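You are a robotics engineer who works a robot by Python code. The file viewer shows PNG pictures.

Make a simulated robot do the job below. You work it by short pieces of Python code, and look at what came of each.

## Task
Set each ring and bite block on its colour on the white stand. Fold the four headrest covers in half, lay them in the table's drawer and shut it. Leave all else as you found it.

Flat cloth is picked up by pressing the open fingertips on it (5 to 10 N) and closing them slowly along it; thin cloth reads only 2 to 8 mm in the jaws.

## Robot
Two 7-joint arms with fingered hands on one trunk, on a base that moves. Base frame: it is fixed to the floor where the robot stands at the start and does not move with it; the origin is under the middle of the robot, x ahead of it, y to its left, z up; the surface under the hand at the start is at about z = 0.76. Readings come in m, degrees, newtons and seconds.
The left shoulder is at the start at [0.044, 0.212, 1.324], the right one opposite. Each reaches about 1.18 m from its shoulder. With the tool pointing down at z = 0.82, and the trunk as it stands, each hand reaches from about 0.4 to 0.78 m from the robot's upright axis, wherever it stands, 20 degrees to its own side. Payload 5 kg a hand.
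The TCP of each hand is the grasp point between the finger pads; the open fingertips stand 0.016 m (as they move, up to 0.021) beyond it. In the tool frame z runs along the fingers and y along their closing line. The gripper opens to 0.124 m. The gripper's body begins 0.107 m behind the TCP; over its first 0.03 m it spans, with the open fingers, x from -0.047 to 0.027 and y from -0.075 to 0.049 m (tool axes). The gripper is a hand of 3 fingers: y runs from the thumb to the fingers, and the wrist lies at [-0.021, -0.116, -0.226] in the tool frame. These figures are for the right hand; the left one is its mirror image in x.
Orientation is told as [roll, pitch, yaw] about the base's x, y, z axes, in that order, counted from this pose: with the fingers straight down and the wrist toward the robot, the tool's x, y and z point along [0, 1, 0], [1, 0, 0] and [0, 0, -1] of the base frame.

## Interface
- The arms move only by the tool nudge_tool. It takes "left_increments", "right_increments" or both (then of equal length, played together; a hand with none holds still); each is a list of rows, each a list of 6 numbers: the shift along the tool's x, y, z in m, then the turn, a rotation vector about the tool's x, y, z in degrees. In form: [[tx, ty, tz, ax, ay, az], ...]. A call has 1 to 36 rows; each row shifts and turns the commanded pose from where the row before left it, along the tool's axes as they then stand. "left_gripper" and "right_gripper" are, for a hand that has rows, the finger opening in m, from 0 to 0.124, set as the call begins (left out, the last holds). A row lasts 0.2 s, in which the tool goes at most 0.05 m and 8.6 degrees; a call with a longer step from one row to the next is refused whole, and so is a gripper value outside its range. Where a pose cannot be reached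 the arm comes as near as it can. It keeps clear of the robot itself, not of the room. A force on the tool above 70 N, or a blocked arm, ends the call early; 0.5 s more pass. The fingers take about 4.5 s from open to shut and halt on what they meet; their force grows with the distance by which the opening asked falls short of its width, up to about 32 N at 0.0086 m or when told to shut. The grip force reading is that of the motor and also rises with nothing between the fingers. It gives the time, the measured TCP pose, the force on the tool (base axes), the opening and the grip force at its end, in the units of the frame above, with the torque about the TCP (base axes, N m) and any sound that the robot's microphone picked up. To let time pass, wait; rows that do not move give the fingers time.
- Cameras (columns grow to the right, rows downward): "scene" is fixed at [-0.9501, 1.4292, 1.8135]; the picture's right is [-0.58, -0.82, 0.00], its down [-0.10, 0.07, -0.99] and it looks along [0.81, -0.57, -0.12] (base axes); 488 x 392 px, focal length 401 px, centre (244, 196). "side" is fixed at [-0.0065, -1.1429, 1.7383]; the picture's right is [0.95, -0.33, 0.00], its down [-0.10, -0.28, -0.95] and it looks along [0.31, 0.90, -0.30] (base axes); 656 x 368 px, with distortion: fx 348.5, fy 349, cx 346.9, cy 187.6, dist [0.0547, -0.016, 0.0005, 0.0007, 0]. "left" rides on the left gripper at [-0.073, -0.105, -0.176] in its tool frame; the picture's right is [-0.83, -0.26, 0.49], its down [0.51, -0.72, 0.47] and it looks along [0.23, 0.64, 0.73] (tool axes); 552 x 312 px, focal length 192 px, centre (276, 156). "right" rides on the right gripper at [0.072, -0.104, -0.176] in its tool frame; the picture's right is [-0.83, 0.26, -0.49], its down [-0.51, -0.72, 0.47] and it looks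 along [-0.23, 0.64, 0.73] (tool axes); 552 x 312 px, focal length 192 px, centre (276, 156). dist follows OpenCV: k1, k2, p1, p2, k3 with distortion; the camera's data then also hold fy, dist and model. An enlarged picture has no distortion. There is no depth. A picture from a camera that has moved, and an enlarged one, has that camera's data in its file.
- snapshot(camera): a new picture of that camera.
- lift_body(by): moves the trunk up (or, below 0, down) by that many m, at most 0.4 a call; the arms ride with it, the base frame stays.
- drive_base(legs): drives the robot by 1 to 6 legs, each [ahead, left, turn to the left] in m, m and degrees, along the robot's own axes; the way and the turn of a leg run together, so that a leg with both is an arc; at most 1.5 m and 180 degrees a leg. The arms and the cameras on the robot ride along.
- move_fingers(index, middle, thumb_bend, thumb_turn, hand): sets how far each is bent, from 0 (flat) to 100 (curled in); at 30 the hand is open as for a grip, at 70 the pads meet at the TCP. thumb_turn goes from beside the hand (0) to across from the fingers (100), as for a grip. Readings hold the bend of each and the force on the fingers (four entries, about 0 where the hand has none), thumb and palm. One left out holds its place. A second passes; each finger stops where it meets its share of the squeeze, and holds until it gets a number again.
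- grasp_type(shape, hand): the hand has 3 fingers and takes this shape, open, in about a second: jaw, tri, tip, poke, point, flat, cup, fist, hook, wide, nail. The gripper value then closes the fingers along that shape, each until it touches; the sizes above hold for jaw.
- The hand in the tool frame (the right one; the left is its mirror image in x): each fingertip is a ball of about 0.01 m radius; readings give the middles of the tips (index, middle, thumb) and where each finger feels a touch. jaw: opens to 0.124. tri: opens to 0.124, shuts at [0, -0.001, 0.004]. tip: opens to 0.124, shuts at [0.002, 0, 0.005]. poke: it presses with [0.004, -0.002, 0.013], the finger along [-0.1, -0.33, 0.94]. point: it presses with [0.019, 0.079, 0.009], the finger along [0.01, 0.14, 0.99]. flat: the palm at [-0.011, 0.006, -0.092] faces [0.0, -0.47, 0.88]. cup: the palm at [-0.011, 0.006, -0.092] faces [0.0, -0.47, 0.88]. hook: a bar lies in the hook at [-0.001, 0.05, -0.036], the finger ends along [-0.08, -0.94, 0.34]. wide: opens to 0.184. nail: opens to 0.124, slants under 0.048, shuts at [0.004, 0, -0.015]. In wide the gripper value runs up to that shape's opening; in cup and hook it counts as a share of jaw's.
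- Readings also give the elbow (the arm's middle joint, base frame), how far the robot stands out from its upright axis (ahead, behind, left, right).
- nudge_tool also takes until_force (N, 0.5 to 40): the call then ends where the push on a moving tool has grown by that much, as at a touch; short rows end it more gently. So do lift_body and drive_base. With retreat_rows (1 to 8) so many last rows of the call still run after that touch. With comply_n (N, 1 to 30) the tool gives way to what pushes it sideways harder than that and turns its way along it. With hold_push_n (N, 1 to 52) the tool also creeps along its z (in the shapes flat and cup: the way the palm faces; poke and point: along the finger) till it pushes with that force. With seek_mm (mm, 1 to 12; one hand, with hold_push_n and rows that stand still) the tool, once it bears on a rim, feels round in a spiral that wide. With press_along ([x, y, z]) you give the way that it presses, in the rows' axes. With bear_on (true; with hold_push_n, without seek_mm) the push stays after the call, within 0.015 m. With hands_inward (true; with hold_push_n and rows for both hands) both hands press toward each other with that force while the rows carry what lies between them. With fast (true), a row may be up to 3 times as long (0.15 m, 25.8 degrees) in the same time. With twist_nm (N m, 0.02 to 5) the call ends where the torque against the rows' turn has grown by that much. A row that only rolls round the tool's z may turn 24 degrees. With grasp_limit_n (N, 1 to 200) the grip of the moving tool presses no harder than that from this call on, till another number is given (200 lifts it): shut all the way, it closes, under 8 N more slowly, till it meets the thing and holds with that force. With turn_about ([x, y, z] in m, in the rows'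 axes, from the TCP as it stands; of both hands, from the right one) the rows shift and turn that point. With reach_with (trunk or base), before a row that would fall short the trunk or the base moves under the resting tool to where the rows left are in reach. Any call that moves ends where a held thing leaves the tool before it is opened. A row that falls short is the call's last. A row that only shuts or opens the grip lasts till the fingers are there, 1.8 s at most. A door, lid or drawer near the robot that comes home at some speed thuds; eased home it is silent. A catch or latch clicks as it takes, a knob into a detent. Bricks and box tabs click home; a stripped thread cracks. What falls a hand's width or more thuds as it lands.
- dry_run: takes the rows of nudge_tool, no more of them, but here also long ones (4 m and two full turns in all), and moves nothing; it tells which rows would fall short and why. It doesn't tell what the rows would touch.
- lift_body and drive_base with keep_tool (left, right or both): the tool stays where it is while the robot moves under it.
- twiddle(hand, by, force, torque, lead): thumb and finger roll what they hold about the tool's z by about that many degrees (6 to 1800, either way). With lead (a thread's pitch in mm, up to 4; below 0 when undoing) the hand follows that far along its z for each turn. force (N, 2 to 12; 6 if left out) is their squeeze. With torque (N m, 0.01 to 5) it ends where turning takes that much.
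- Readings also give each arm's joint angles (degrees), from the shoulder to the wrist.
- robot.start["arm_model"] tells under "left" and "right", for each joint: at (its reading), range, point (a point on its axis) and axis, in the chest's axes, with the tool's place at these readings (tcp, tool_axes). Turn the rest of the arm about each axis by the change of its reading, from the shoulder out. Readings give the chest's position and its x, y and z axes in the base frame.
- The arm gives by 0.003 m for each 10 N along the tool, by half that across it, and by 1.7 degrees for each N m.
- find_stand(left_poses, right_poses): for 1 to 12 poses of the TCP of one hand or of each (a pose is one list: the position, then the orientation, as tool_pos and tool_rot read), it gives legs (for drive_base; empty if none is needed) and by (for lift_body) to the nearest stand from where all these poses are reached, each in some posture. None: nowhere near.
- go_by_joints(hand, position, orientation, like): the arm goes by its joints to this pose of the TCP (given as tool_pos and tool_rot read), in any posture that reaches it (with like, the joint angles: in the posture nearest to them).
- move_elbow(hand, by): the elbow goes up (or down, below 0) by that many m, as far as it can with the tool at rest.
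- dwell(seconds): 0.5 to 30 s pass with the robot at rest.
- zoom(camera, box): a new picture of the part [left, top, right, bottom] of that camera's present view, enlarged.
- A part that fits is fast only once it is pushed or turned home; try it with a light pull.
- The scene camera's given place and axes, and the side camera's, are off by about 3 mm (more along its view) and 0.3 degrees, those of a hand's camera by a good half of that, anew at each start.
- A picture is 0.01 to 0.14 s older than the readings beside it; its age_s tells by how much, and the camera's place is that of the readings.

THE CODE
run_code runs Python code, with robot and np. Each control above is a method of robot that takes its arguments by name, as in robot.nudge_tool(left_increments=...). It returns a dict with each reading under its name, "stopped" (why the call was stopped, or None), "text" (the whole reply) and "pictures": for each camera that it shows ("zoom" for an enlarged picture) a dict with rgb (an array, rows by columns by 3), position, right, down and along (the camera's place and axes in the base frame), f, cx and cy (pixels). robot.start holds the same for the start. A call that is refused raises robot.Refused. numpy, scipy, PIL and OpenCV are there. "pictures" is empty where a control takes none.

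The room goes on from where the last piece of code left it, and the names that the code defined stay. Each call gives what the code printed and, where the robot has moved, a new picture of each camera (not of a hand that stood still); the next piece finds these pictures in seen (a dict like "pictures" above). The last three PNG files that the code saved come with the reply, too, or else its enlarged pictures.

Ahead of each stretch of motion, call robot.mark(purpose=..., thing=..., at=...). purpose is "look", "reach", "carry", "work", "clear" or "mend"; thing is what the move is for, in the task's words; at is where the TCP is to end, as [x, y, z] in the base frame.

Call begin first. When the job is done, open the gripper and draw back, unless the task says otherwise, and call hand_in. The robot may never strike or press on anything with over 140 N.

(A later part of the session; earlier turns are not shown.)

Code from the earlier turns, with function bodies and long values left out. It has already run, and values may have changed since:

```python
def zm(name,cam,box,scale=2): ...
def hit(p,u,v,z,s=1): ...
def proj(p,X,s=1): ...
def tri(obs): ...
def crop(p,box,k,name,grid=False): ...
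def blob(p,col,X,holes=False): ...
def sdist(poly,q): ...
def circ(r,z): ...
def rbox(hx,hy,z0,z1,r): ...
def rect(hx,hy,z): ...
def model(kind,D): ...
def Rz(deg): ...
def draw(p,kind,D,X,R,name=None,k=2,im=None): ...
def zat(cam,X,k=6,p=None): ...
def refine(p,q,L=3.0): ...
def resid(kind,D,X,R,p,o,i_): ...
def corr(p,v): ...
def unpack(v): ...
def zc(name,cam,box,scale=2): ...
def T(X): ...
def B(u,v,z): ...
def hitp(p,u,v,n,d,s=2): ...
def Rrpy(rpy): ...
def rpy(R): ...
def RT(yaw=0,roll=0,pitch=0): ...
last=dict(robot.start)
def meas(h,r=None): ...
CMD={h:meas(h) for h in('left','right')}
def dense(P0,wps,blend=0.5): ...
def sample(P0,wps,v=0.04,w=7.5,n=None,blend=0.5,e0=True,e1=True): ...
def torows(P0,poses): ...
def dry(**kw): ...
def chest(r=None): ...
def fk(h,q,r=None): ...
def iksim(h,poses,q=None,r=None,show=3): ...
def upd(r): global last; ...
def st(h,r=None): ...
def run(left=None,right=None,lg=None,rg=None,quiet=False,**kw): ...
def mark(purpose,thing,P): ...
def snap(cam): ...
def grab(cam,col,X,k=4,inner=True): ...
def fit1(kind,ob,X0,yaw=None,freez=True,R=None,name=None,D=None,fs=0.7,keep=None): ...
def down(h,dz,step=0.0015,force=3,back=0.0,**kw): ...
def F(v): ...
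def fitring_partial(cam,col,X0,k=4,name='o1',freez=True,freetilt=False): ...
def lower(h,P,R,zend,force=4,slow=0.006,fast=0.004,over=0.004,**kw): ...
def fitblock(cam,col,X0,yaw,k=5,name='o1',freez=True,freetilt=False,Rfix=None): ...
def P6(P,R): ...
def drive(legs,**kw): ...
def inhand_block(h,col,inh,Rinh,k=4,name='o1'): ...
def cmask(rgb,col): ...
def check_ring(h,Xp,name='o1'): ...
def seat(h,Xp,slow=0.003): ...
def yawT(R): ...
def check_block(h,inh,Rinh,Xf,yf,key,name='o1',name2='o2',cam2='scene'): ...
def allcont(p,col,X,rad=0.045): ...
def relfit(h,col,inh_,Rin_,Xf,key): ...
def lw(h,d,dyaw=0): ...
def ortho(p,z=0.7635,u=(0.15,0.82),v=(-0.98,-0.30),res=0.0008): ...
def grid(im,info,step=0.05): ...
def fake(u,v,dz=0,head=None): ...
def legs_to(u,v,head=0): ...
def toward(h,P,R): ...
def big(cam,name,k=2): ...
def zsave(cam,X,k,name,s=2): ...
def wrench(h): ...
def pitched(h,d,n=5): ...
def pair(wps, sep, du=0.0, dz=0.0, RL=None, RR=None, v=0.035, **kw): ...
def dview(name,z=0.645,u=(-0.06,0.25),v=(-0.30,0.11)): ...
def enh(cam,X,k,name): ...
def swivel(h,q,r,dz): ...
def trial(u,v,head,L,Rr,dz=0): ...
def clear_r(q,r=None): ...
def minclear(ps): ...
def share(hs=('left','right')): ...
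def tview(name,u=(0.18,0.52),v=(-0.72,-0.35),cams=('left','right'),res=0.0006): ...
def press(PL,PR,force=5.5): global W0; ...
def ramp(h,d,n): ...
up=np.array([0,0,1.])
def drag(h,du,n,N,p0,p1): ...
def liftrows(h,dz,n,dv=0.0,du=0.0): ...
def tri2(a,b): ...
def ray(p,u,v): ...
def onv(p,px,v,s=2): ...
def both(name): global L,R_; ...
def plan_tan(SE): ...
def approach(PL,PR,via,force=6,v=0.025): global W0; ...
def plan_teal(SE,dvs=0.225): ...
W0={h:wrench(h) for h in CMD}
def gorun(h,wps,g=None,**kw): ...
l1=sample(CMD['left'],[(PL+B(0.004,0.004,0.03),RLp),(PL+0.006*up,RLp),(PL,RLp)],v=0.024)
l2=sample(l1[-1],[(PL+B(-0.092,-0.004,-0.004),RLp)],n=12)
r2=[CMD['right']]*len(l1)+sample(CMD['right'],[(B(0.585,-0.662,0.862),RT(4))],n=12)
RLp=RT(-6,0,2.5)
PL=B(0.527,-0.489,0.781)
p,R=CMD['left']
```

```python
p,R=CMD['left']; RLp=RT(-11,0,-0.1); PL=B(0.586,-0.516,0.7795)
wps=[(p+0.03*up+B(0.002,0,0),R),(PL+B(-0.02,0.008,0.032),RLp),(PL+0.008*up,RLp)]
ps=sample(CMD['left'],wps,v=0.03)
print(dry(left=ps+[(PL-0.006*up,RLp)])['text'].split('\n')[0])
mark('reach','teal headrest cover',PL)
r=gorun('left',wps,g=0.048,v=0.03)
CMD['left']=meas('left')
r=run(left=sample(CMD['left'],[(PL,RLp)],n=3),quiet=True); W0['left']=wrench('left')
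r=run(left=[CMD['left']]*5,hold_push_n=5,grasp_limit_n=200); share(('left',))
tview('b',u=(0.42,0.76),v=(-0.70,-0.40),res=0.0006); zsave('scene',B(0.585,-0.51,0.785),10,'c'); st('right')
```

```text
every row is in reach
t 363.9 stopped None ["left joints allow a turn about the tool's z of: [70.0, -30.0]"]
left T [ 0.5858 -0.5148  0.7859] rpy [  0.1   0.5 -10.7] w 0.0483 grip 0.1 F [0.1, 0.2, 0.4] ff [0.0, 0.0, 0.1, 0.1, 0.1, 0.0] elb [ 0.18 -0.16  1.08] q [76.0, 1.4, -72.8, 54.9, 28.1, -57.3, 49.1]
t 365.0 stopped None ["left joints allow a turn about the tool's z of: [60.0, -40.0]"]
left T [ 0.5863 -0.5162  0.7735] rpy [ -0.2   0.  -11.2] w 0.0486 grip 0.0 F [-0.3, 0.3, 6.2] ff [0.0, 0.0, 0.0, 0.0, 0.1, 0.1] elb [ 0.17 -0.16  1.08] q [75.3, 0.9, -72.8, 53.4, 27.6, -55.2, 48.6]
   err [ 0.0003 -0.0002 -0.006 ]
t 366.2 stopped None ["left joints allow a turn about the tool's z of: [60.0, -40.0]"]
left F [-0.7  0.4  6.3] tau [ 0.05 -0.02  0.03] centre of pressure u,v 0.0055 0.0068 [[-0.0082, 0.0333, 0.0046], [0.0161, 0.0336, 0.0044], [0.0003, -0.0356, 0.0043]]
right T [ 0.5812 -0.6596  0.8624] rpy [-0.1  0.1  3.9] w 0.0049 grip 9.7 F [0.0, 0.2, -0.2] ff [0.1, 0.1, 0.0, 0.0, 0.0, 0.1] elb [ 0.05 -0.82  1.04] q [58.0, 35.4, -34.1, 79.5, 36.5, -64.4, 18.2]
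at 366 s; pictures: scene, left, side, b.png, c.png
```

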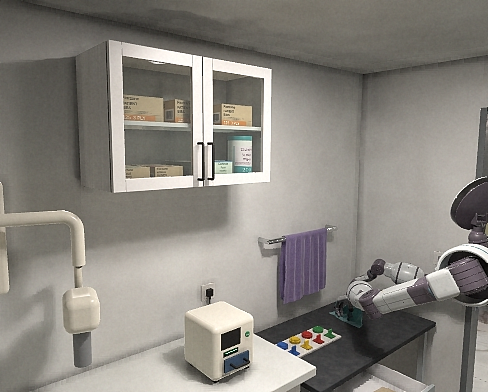

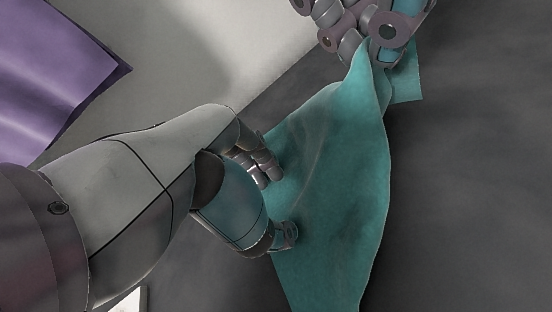

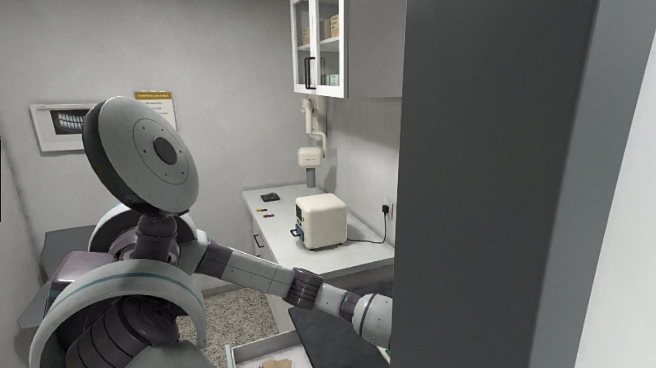

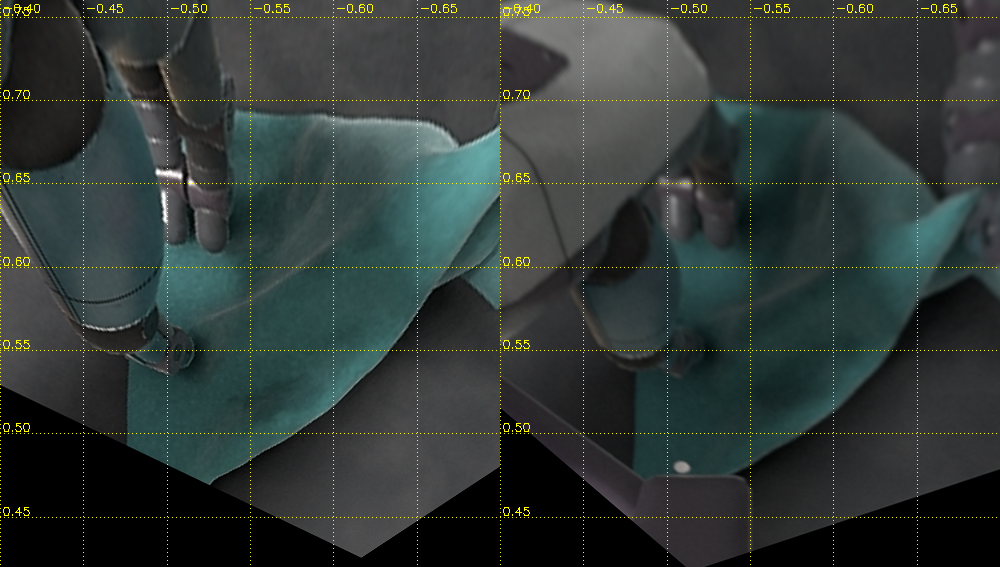

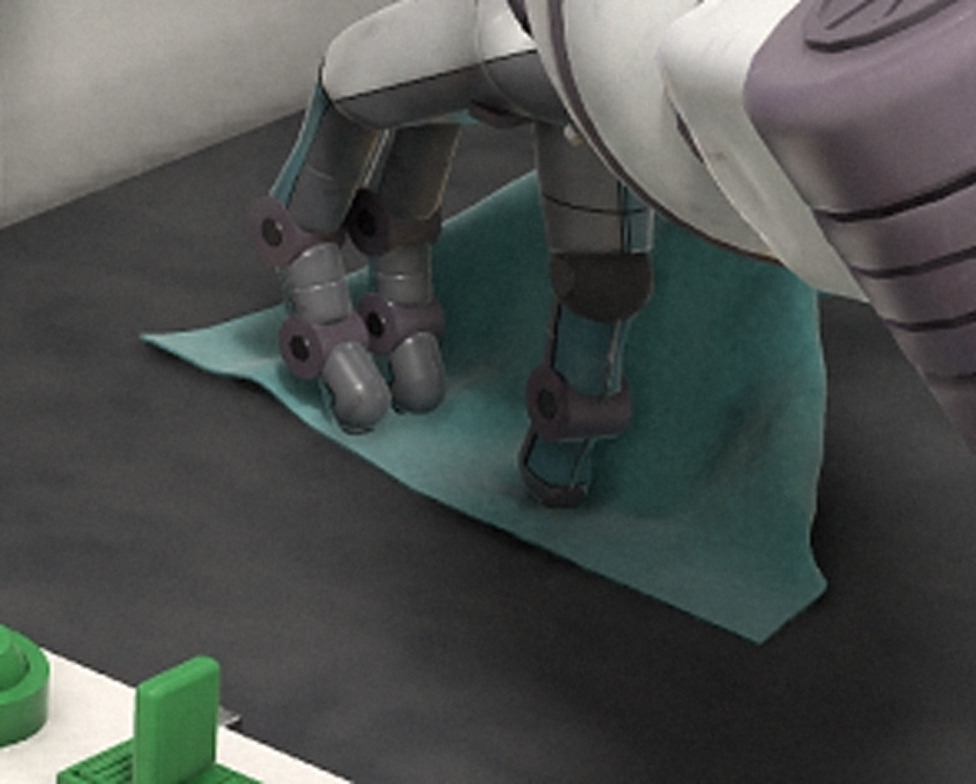

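```python
st('left'); st('right')
zsave('scene',B(0.585,-0.56,0.8),6,'a')
both('b')
```

```text
left T [ 0.5863 -0.5162  0.7735] rpy [ -0.2   0.  -11.2] w 0.0486 grip 0.0 F [-0.3, 0.3, 6.2] ff [0.0, 0.0, 0.0, 0.0, 0.1, 0.1] elb [ 0.17 -0.16  1.08] q [75.3, 0.9, -72.8, 53.4, 27.6, -55.2, 48.6]
right T [ 0.5812 -0.6596  0.8624] rpy [-0.1  0.1  3.9] w 0.0049 grip 9.7 F [0.0, 0.2, -0.2] ff [0.1, 0.1, 0.0, 0.0, 0.0, 0.1] elb [ 0.05 -0.82  1.04] q [58.0, 35.4, -34.1, 79.5, 36.5, -64.4, 18.2]
at 366 s; pictures: a.png, b.png
```

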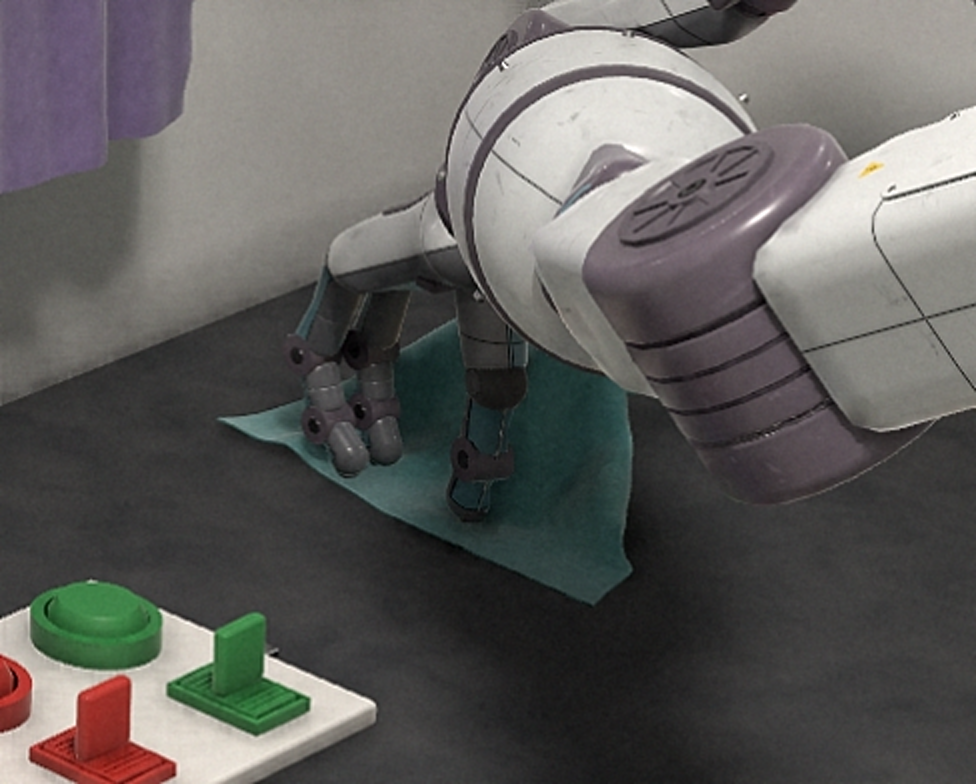

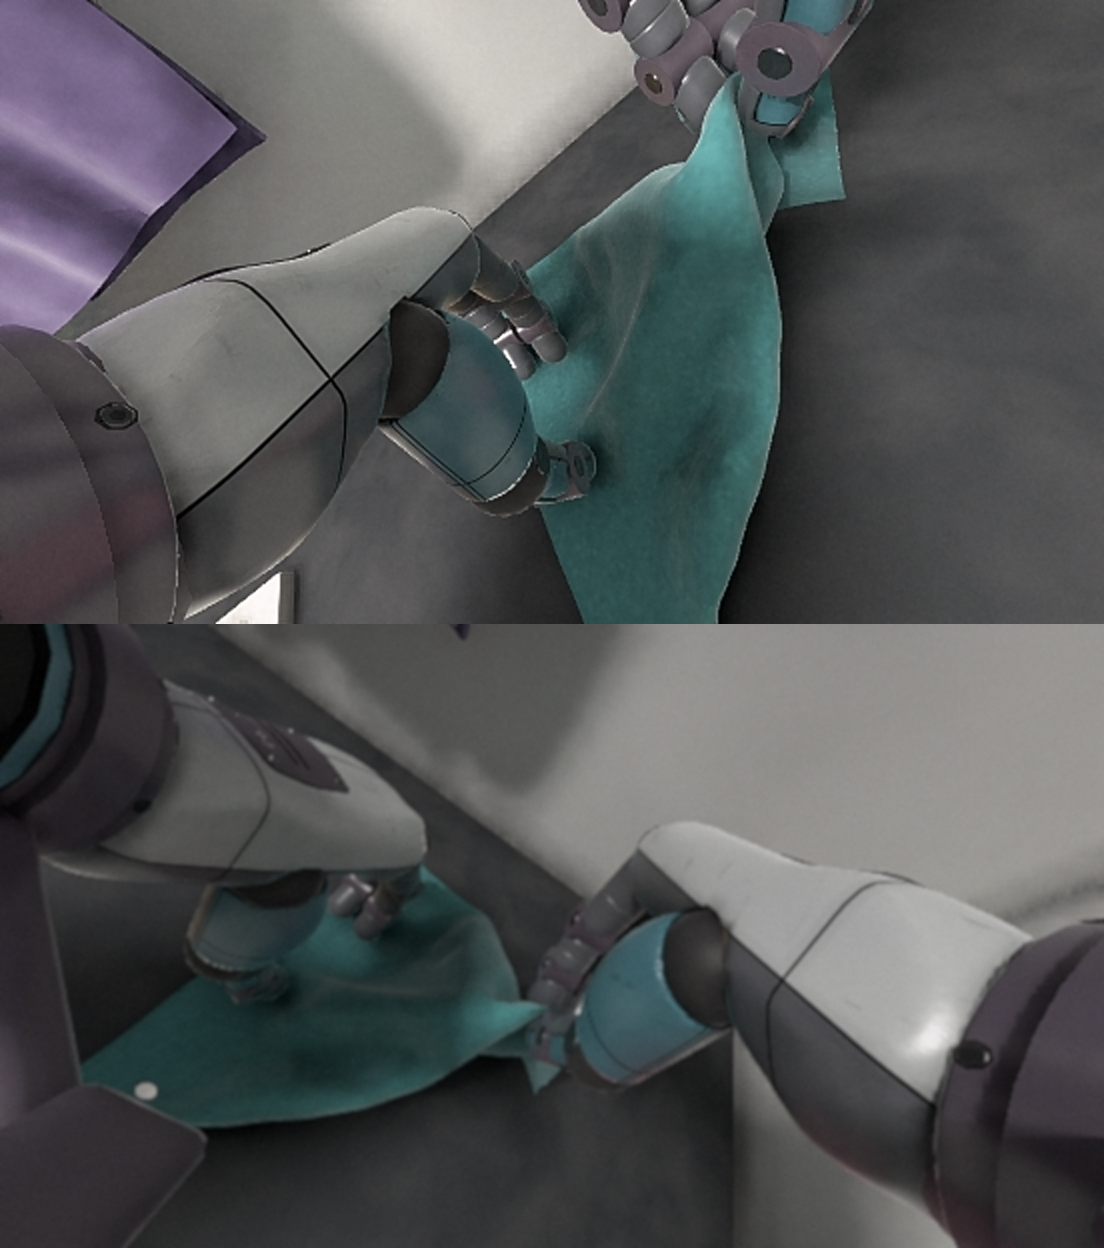

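```python
mark('work','teal headrest cover',CMD['left'][0])
run(left=pitched('left',0.1,8),lg=0.018,hold_push_n=5)
share(('left',))
zsave('scene',B(0.585,-0.51,0.785),10,'a')
both('b')
```

```text
left T [ 0.5862 -0.5168  0.7723] rpy [ -0.2  -0.2 -11.2] w 0.0114 grip 1.8 F [0.9, -0.3, 5.4] ff [0.0, 0.0, 0.1, 0.0, 0.3, 0.0] elb [ 0.17 -0.16  1.08] q [75.2, 1.0, -72.8, 53.5, 27.3, -55.0, 48.9]
   err [-0.0002 -0.0006 -0.0012]
t 368.4 stopped None ["left joints allow a turn about the tool's z of: [60.0, -40.0]"]
left F [ 0.5 -0.3  5.5] tau [ 0.01 -0.06  0.01] centre of pressure u,v 0.0099 0.0036 [[-0.0074, 0.0109, 0.0026], [0.015, 0.013, 0.0036], [-0.0016, -0.0106, 0.002]]
at 369 s; pictures: scene, left, side, a.png, b.png
```

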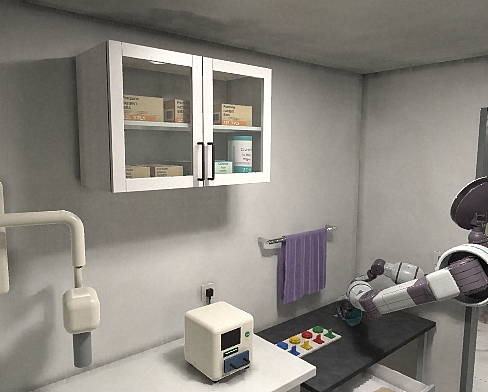

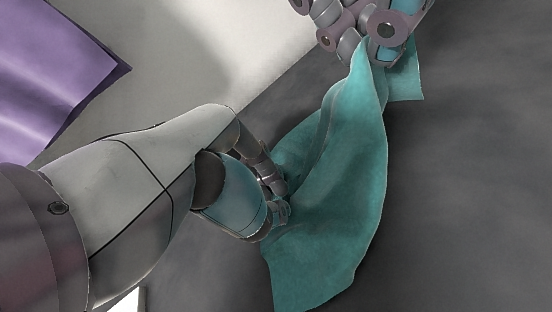

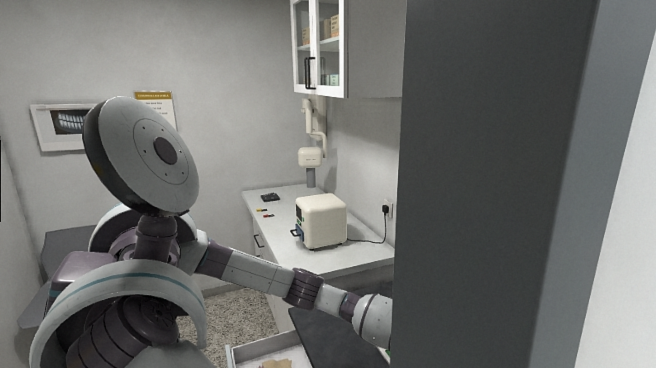

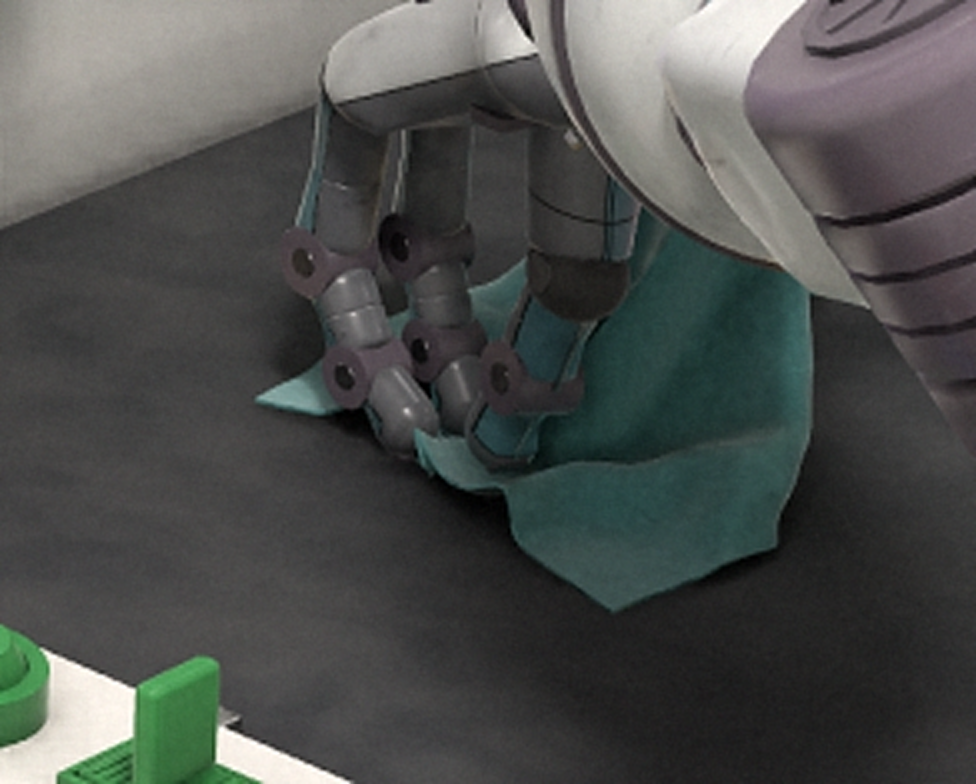

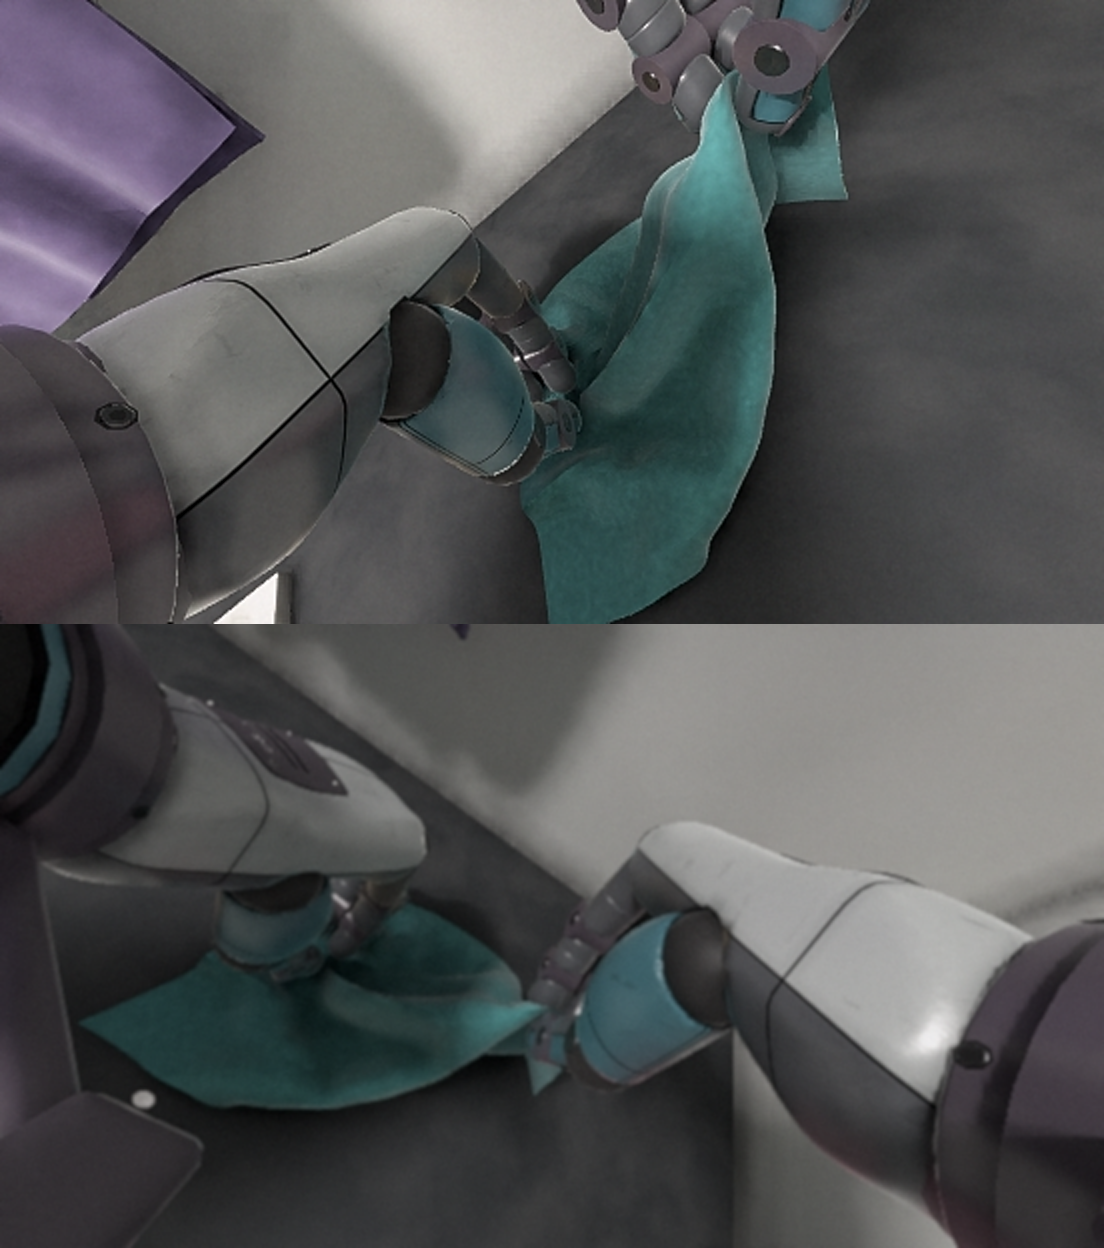

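```python
zsave('scene',B(0.585,-0.505,0.772),22,'a')
zsave('left',B(0.586,-0.525,0.768),5,'b')
zsave('right',B(0.586,-0.525,0.768),5,'c')
```

```text
at 369 s; pictures: a.png, b.png, c.png
```

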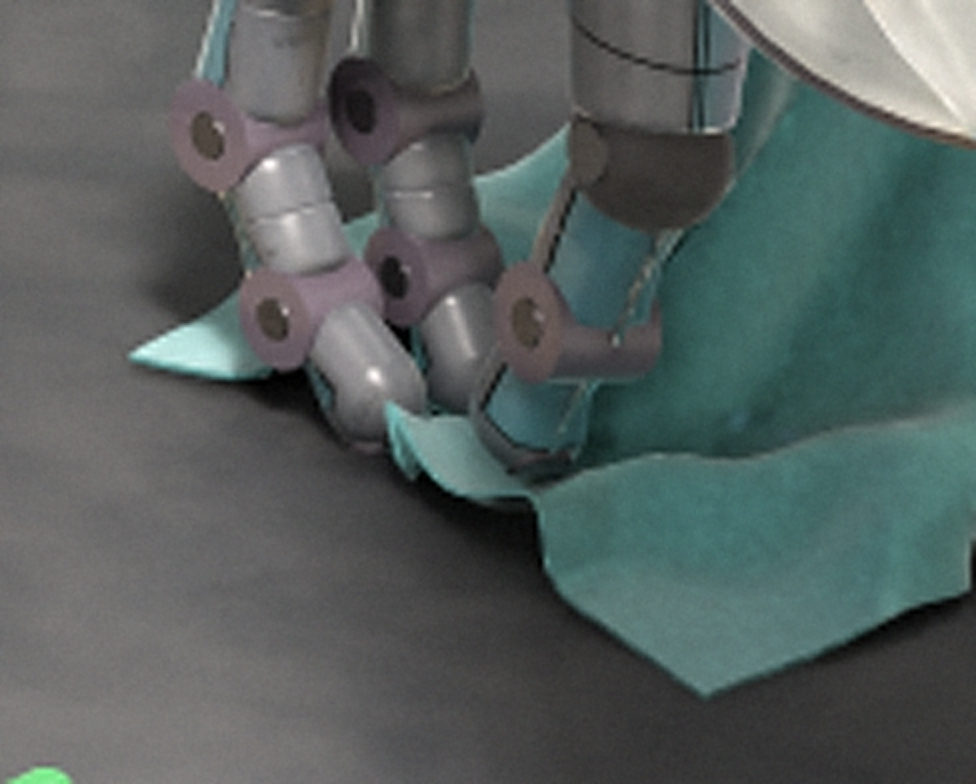

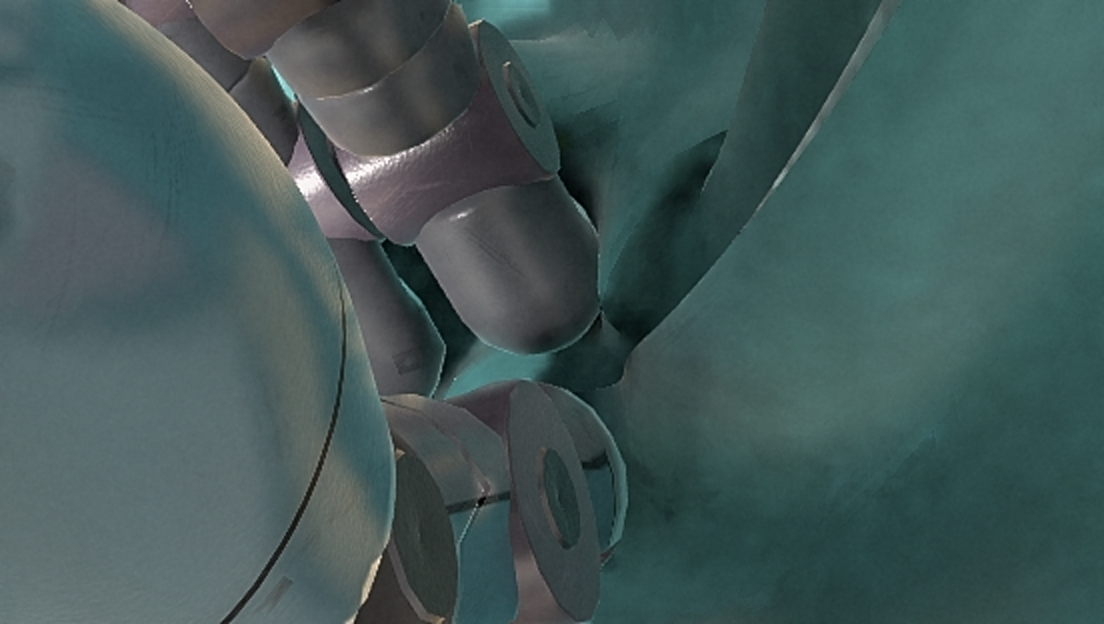

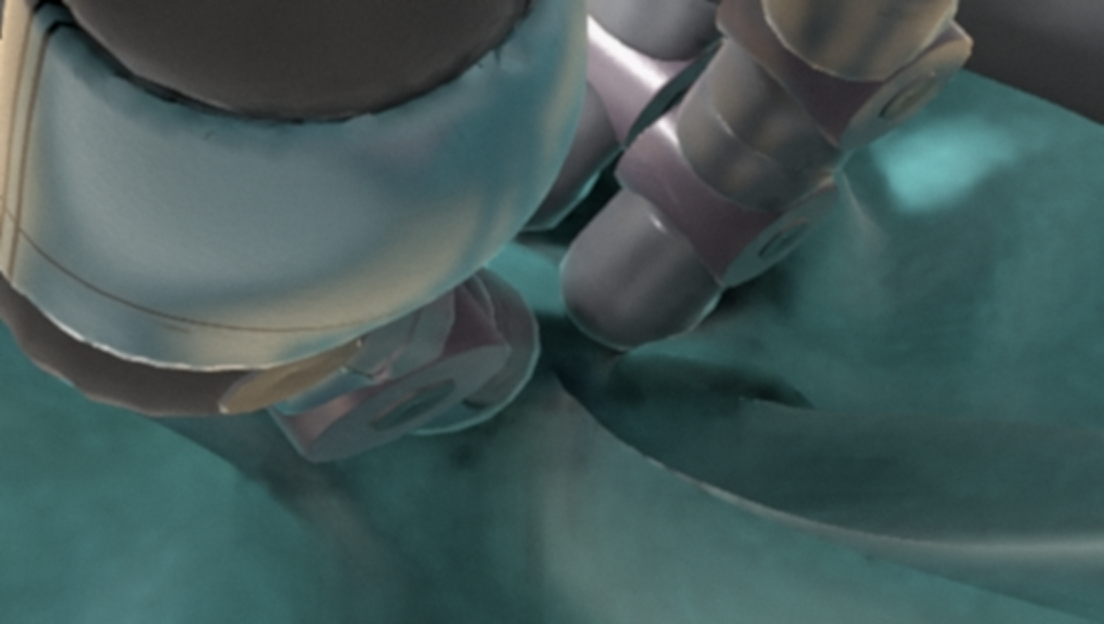

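```python
pa=zsave('right',B(0.50,-0.54,0.775),2.5,'a')
pb=zsave('left',B(0.52,-0.54,0.775),2.0,'b')
pc=zsave('left',B(0.60,-0.60,0.80),2.2,'c')
```

```text
at 369 s; pictures: a.png, b.png, c.png
```

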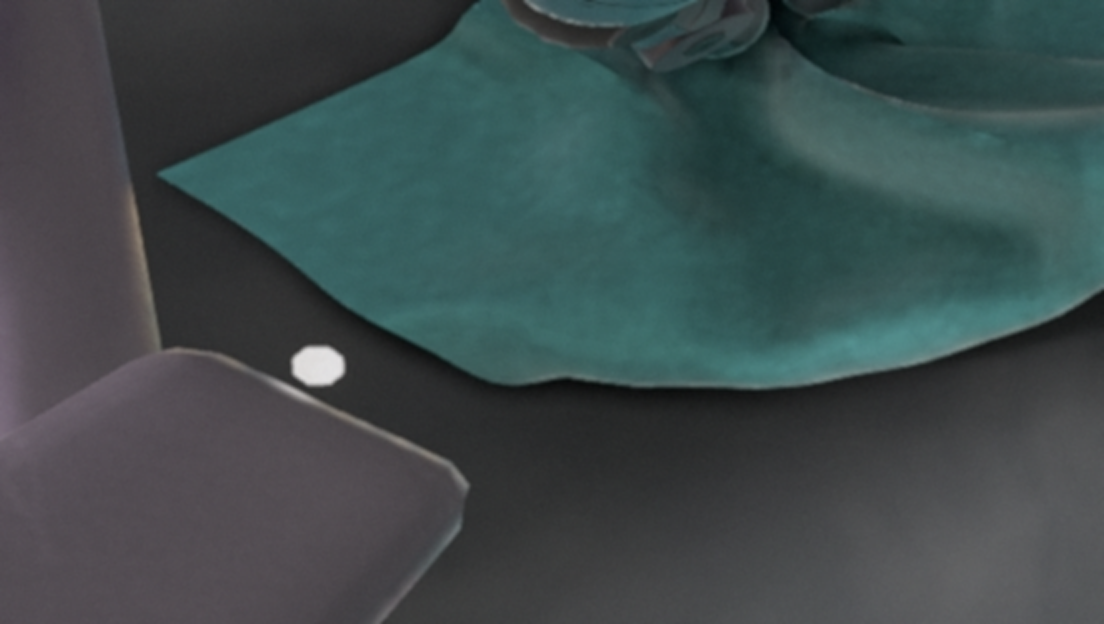

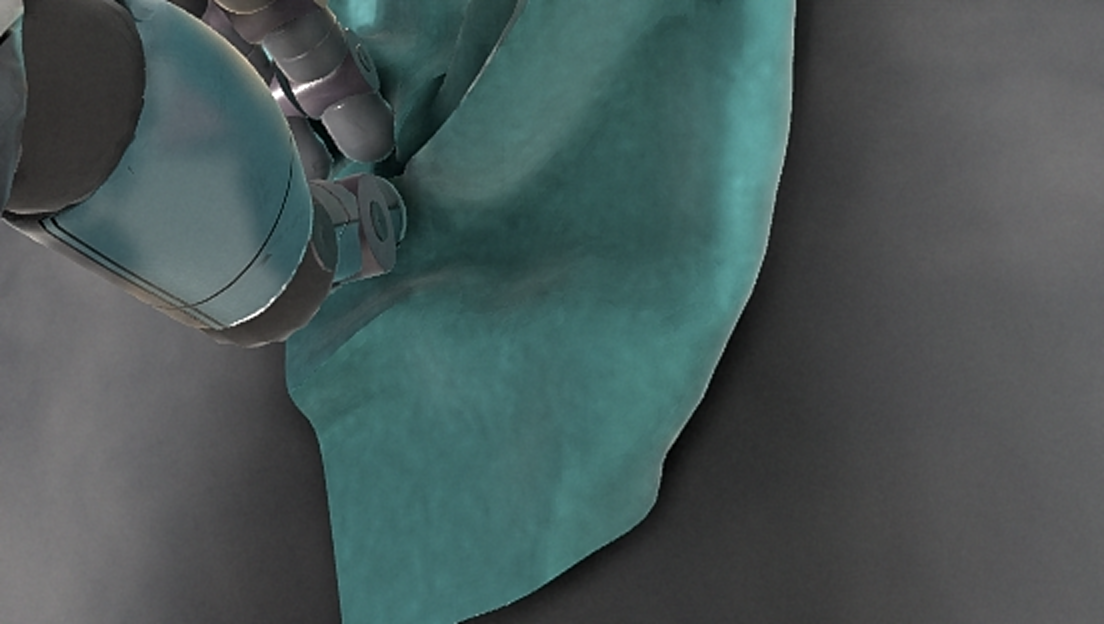

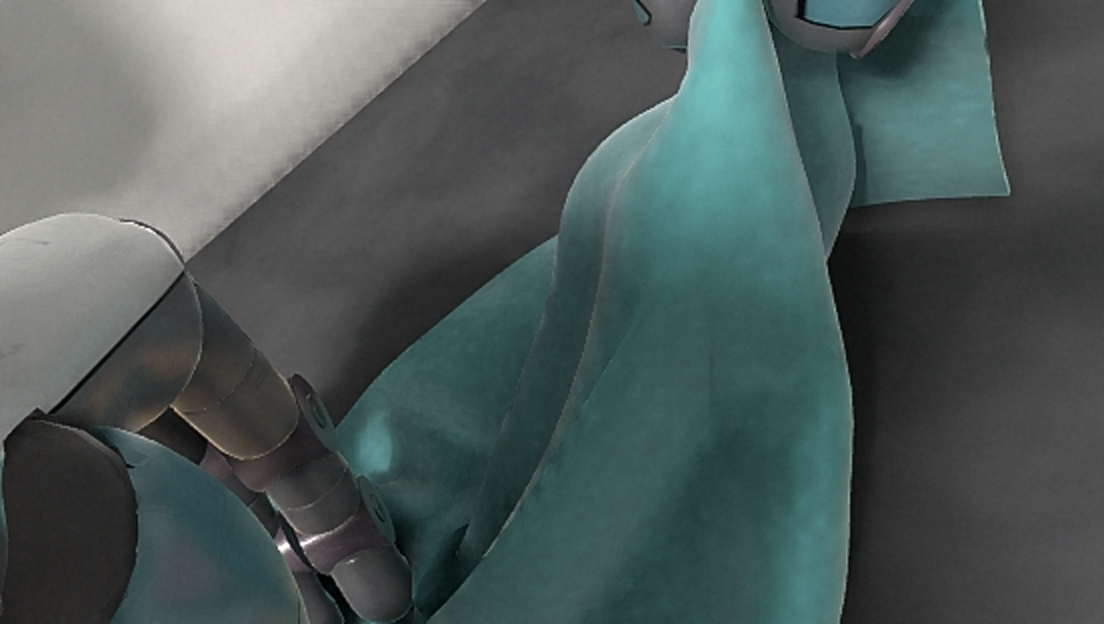

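```python
run(left=pitched('left',0.0,5),lg=0.0,hold_push_n=1.5,grasp_limit_n=10)
zsave('scene',B(0.585,-0.505,0.772),16,'a')
zsave('left',B(0.586,-0.525,0.768),4,'b')
zsave('right',B(0.586,-0.525,0.768),4,'c')
```

```text
left T [ 0.586  -0.5169  0.773 ] rpy [ -0.2   0.  -11.2] w 0.0049 grip 9.8 F [0.2, 0.0, 3.3] ff [0.0, 0.0, 0.1, 0.1, 0.0, 0.0] elb [ 0.17 -0.16  1.08] q [75.2, 0.9, -72.7, 53.5, 27.3, -55.3, 48.8]
   err [-0.0002 -0.0002  0.0007]
t 370.4 stopped None ["left joints allow a turn about the tool's z of: [60.0, -40.0]"]
at 370 s; pictures: scene, left, side, a.png, b.png, c.png
```

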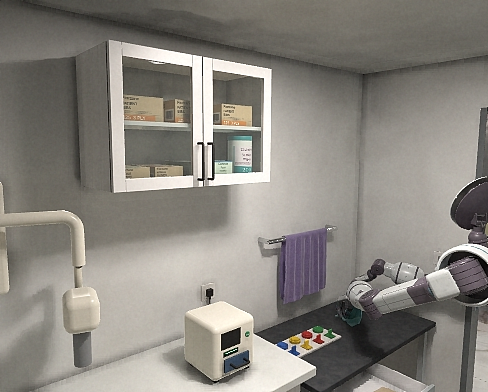

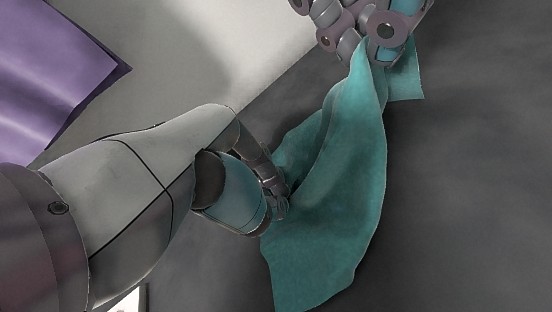

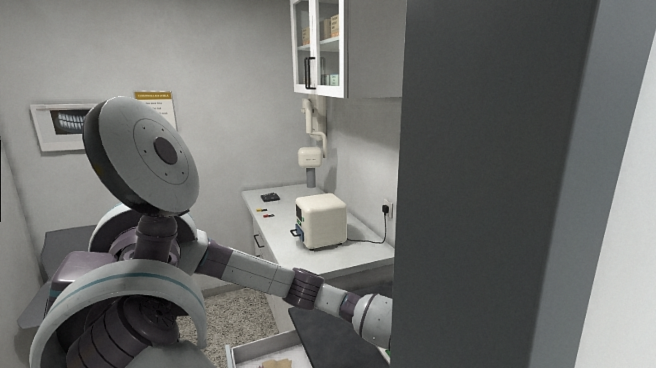

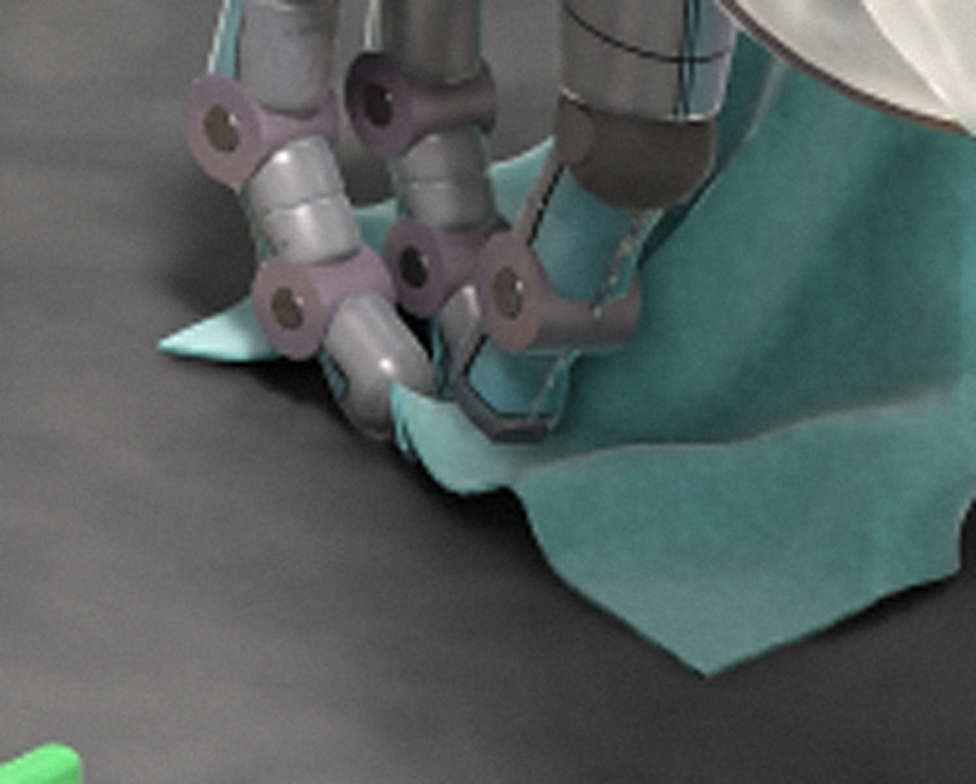

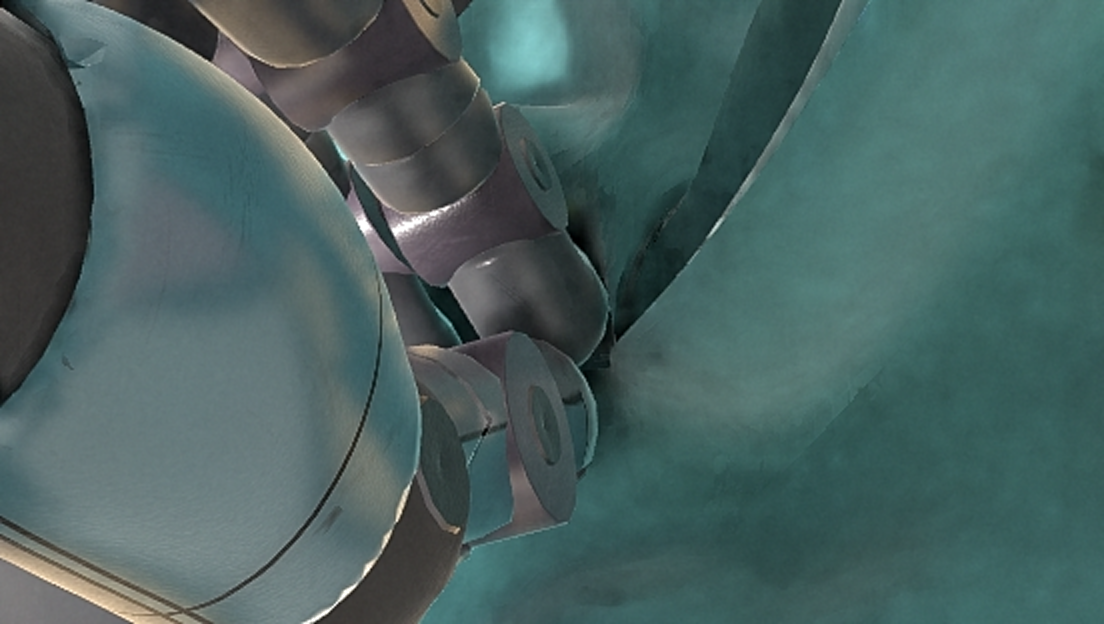

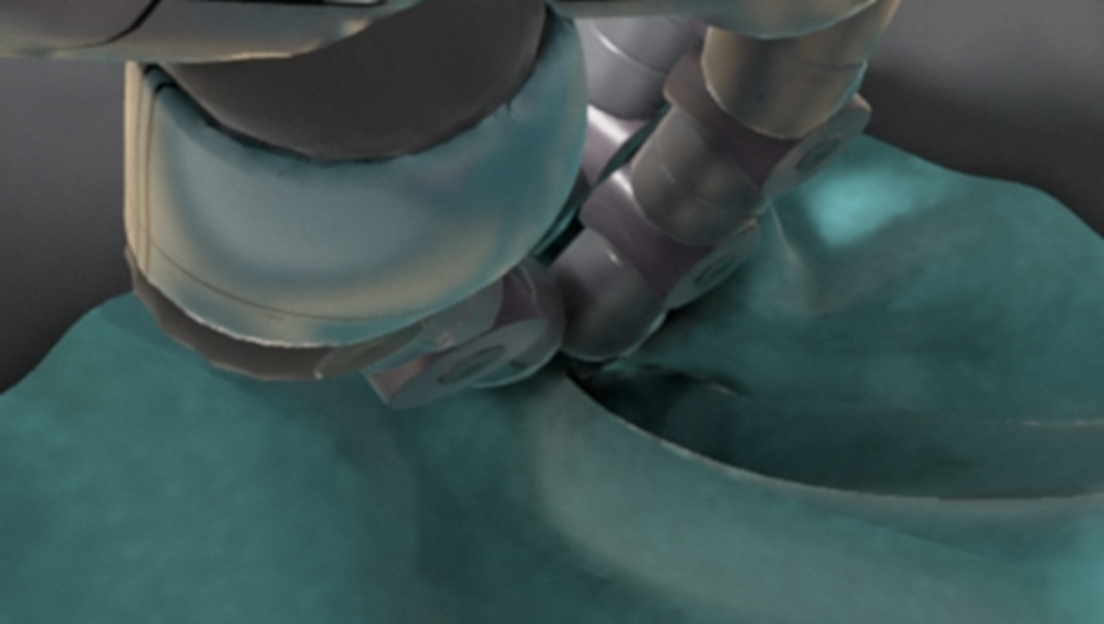

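```python
mark('carry','teal headrest cover',CMD['left'][0]+up*0.02)
run(left=liftrows('left',0.02,5))
zsave('scene',B(0.585,-0.51,0.785),10,'a')
both('b')
```

```text
left T [ 0.5863 -0.5163  0.7904] rpy [ -0.2   0.  -11.2] w 0.0 grip 5.3 F [0.4, 0.1, -0.3] ff [0.0, 0.0, 0.1, 0.0, 0.0, 0.0] elb [ 0.18 -0.15  1.08] q [75.8, 1.6, -72.1, 55.7, 27.6, -57.2, 48.7]
   err [ 0.0004  0.0007 -0.0026]
t 371.6 stopped stopped in row 5 (left hand): the held thing left the tool; the commanded pose is now the measured one ["left joints allow a turn about the tool's z of: [70.0, -30.0]", 'stopped in row 5 (left hand): the held thing left the tool; the commanded pose is now the measured one']
at 372 s; pictures: scene, left, side, a.png, b.png
```

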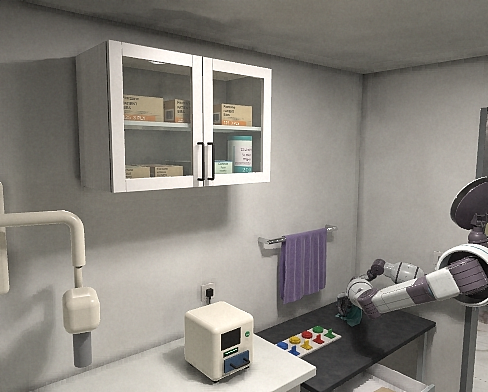

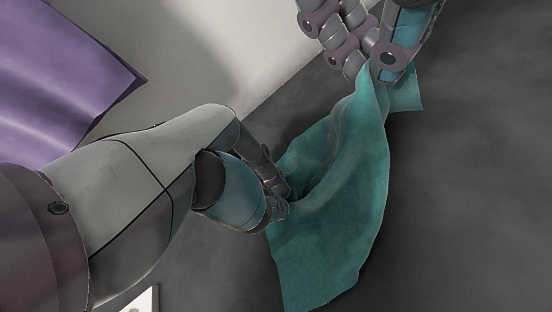

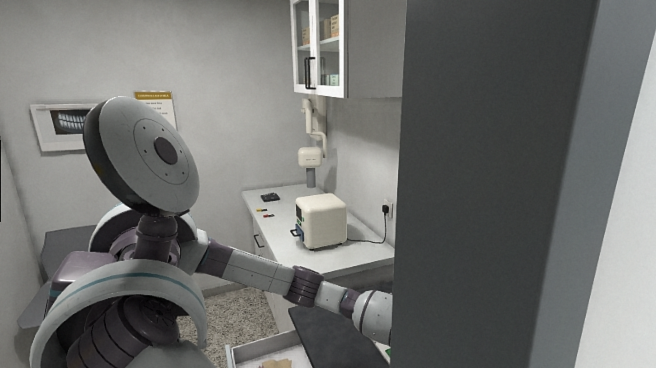

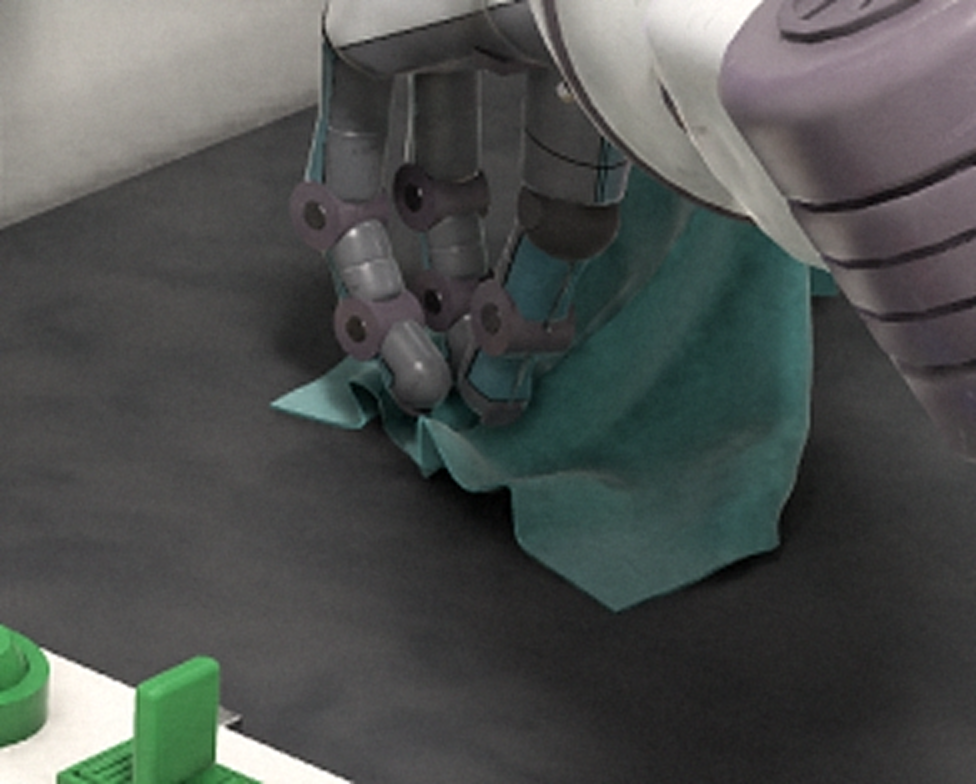

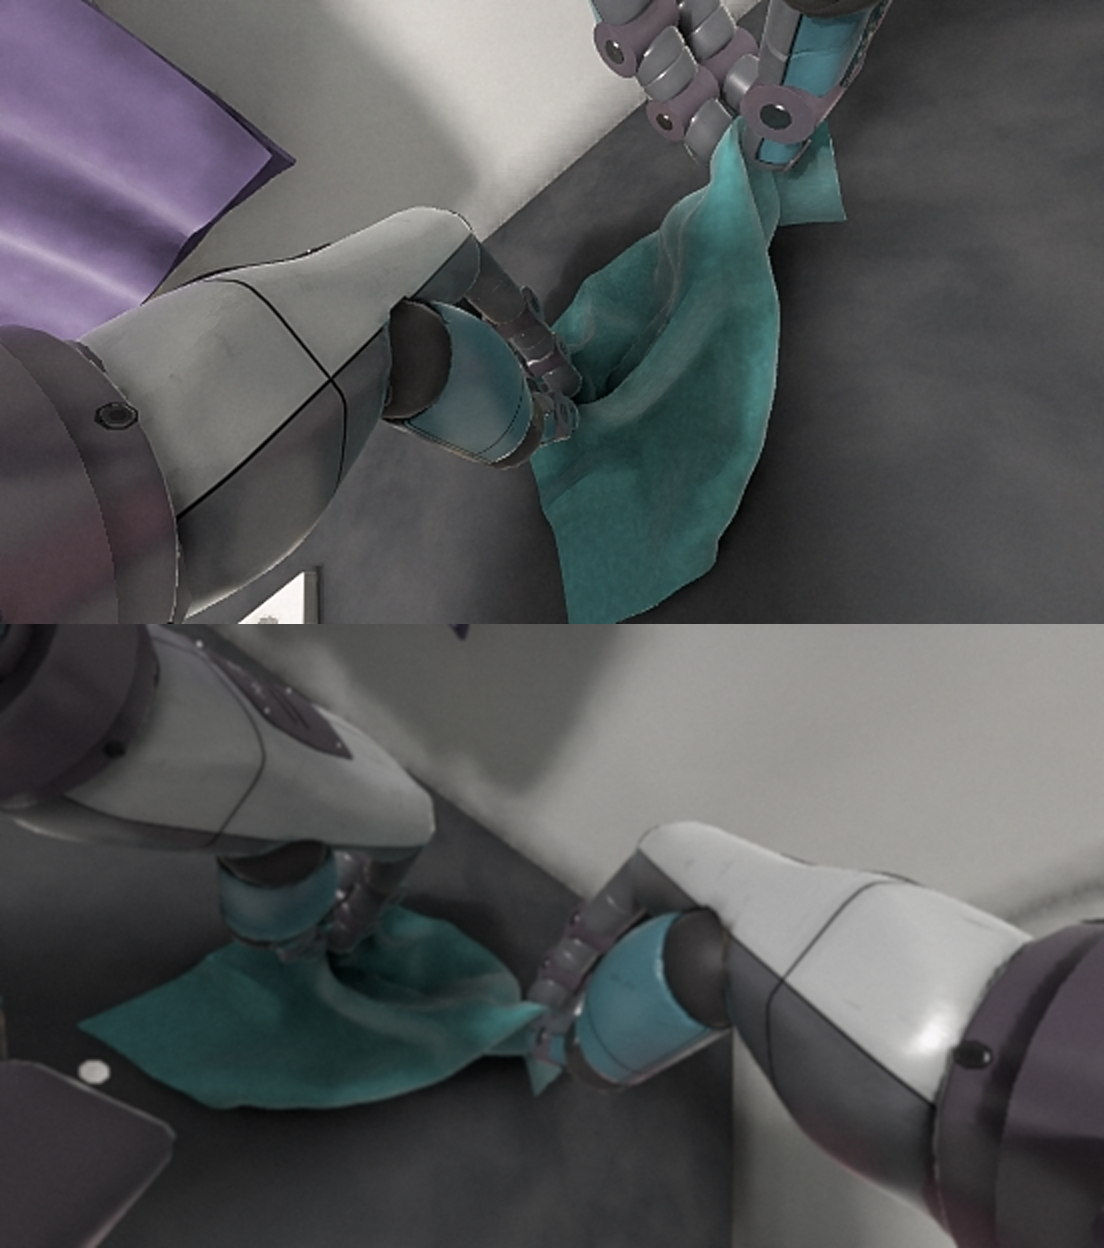

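```python
pa=zsave('scene',B(0.585,-0.505,0.775),16,'a')
pb=zsave('left',B(0.586,-0.535,0.775),3.5,'b')
pc=zsave('right',B(0.586,-0.535,0.775),3.5,'c')
print(last['left_fingertips'])
```

```text
[[-0.0085, 0.0088, 0.0049], [0.0164, 0.0071, 0.0055], [0.0004, -0.0084, 0.0033]]
at 372 s; pictures: a.png, b.png, c.png
```

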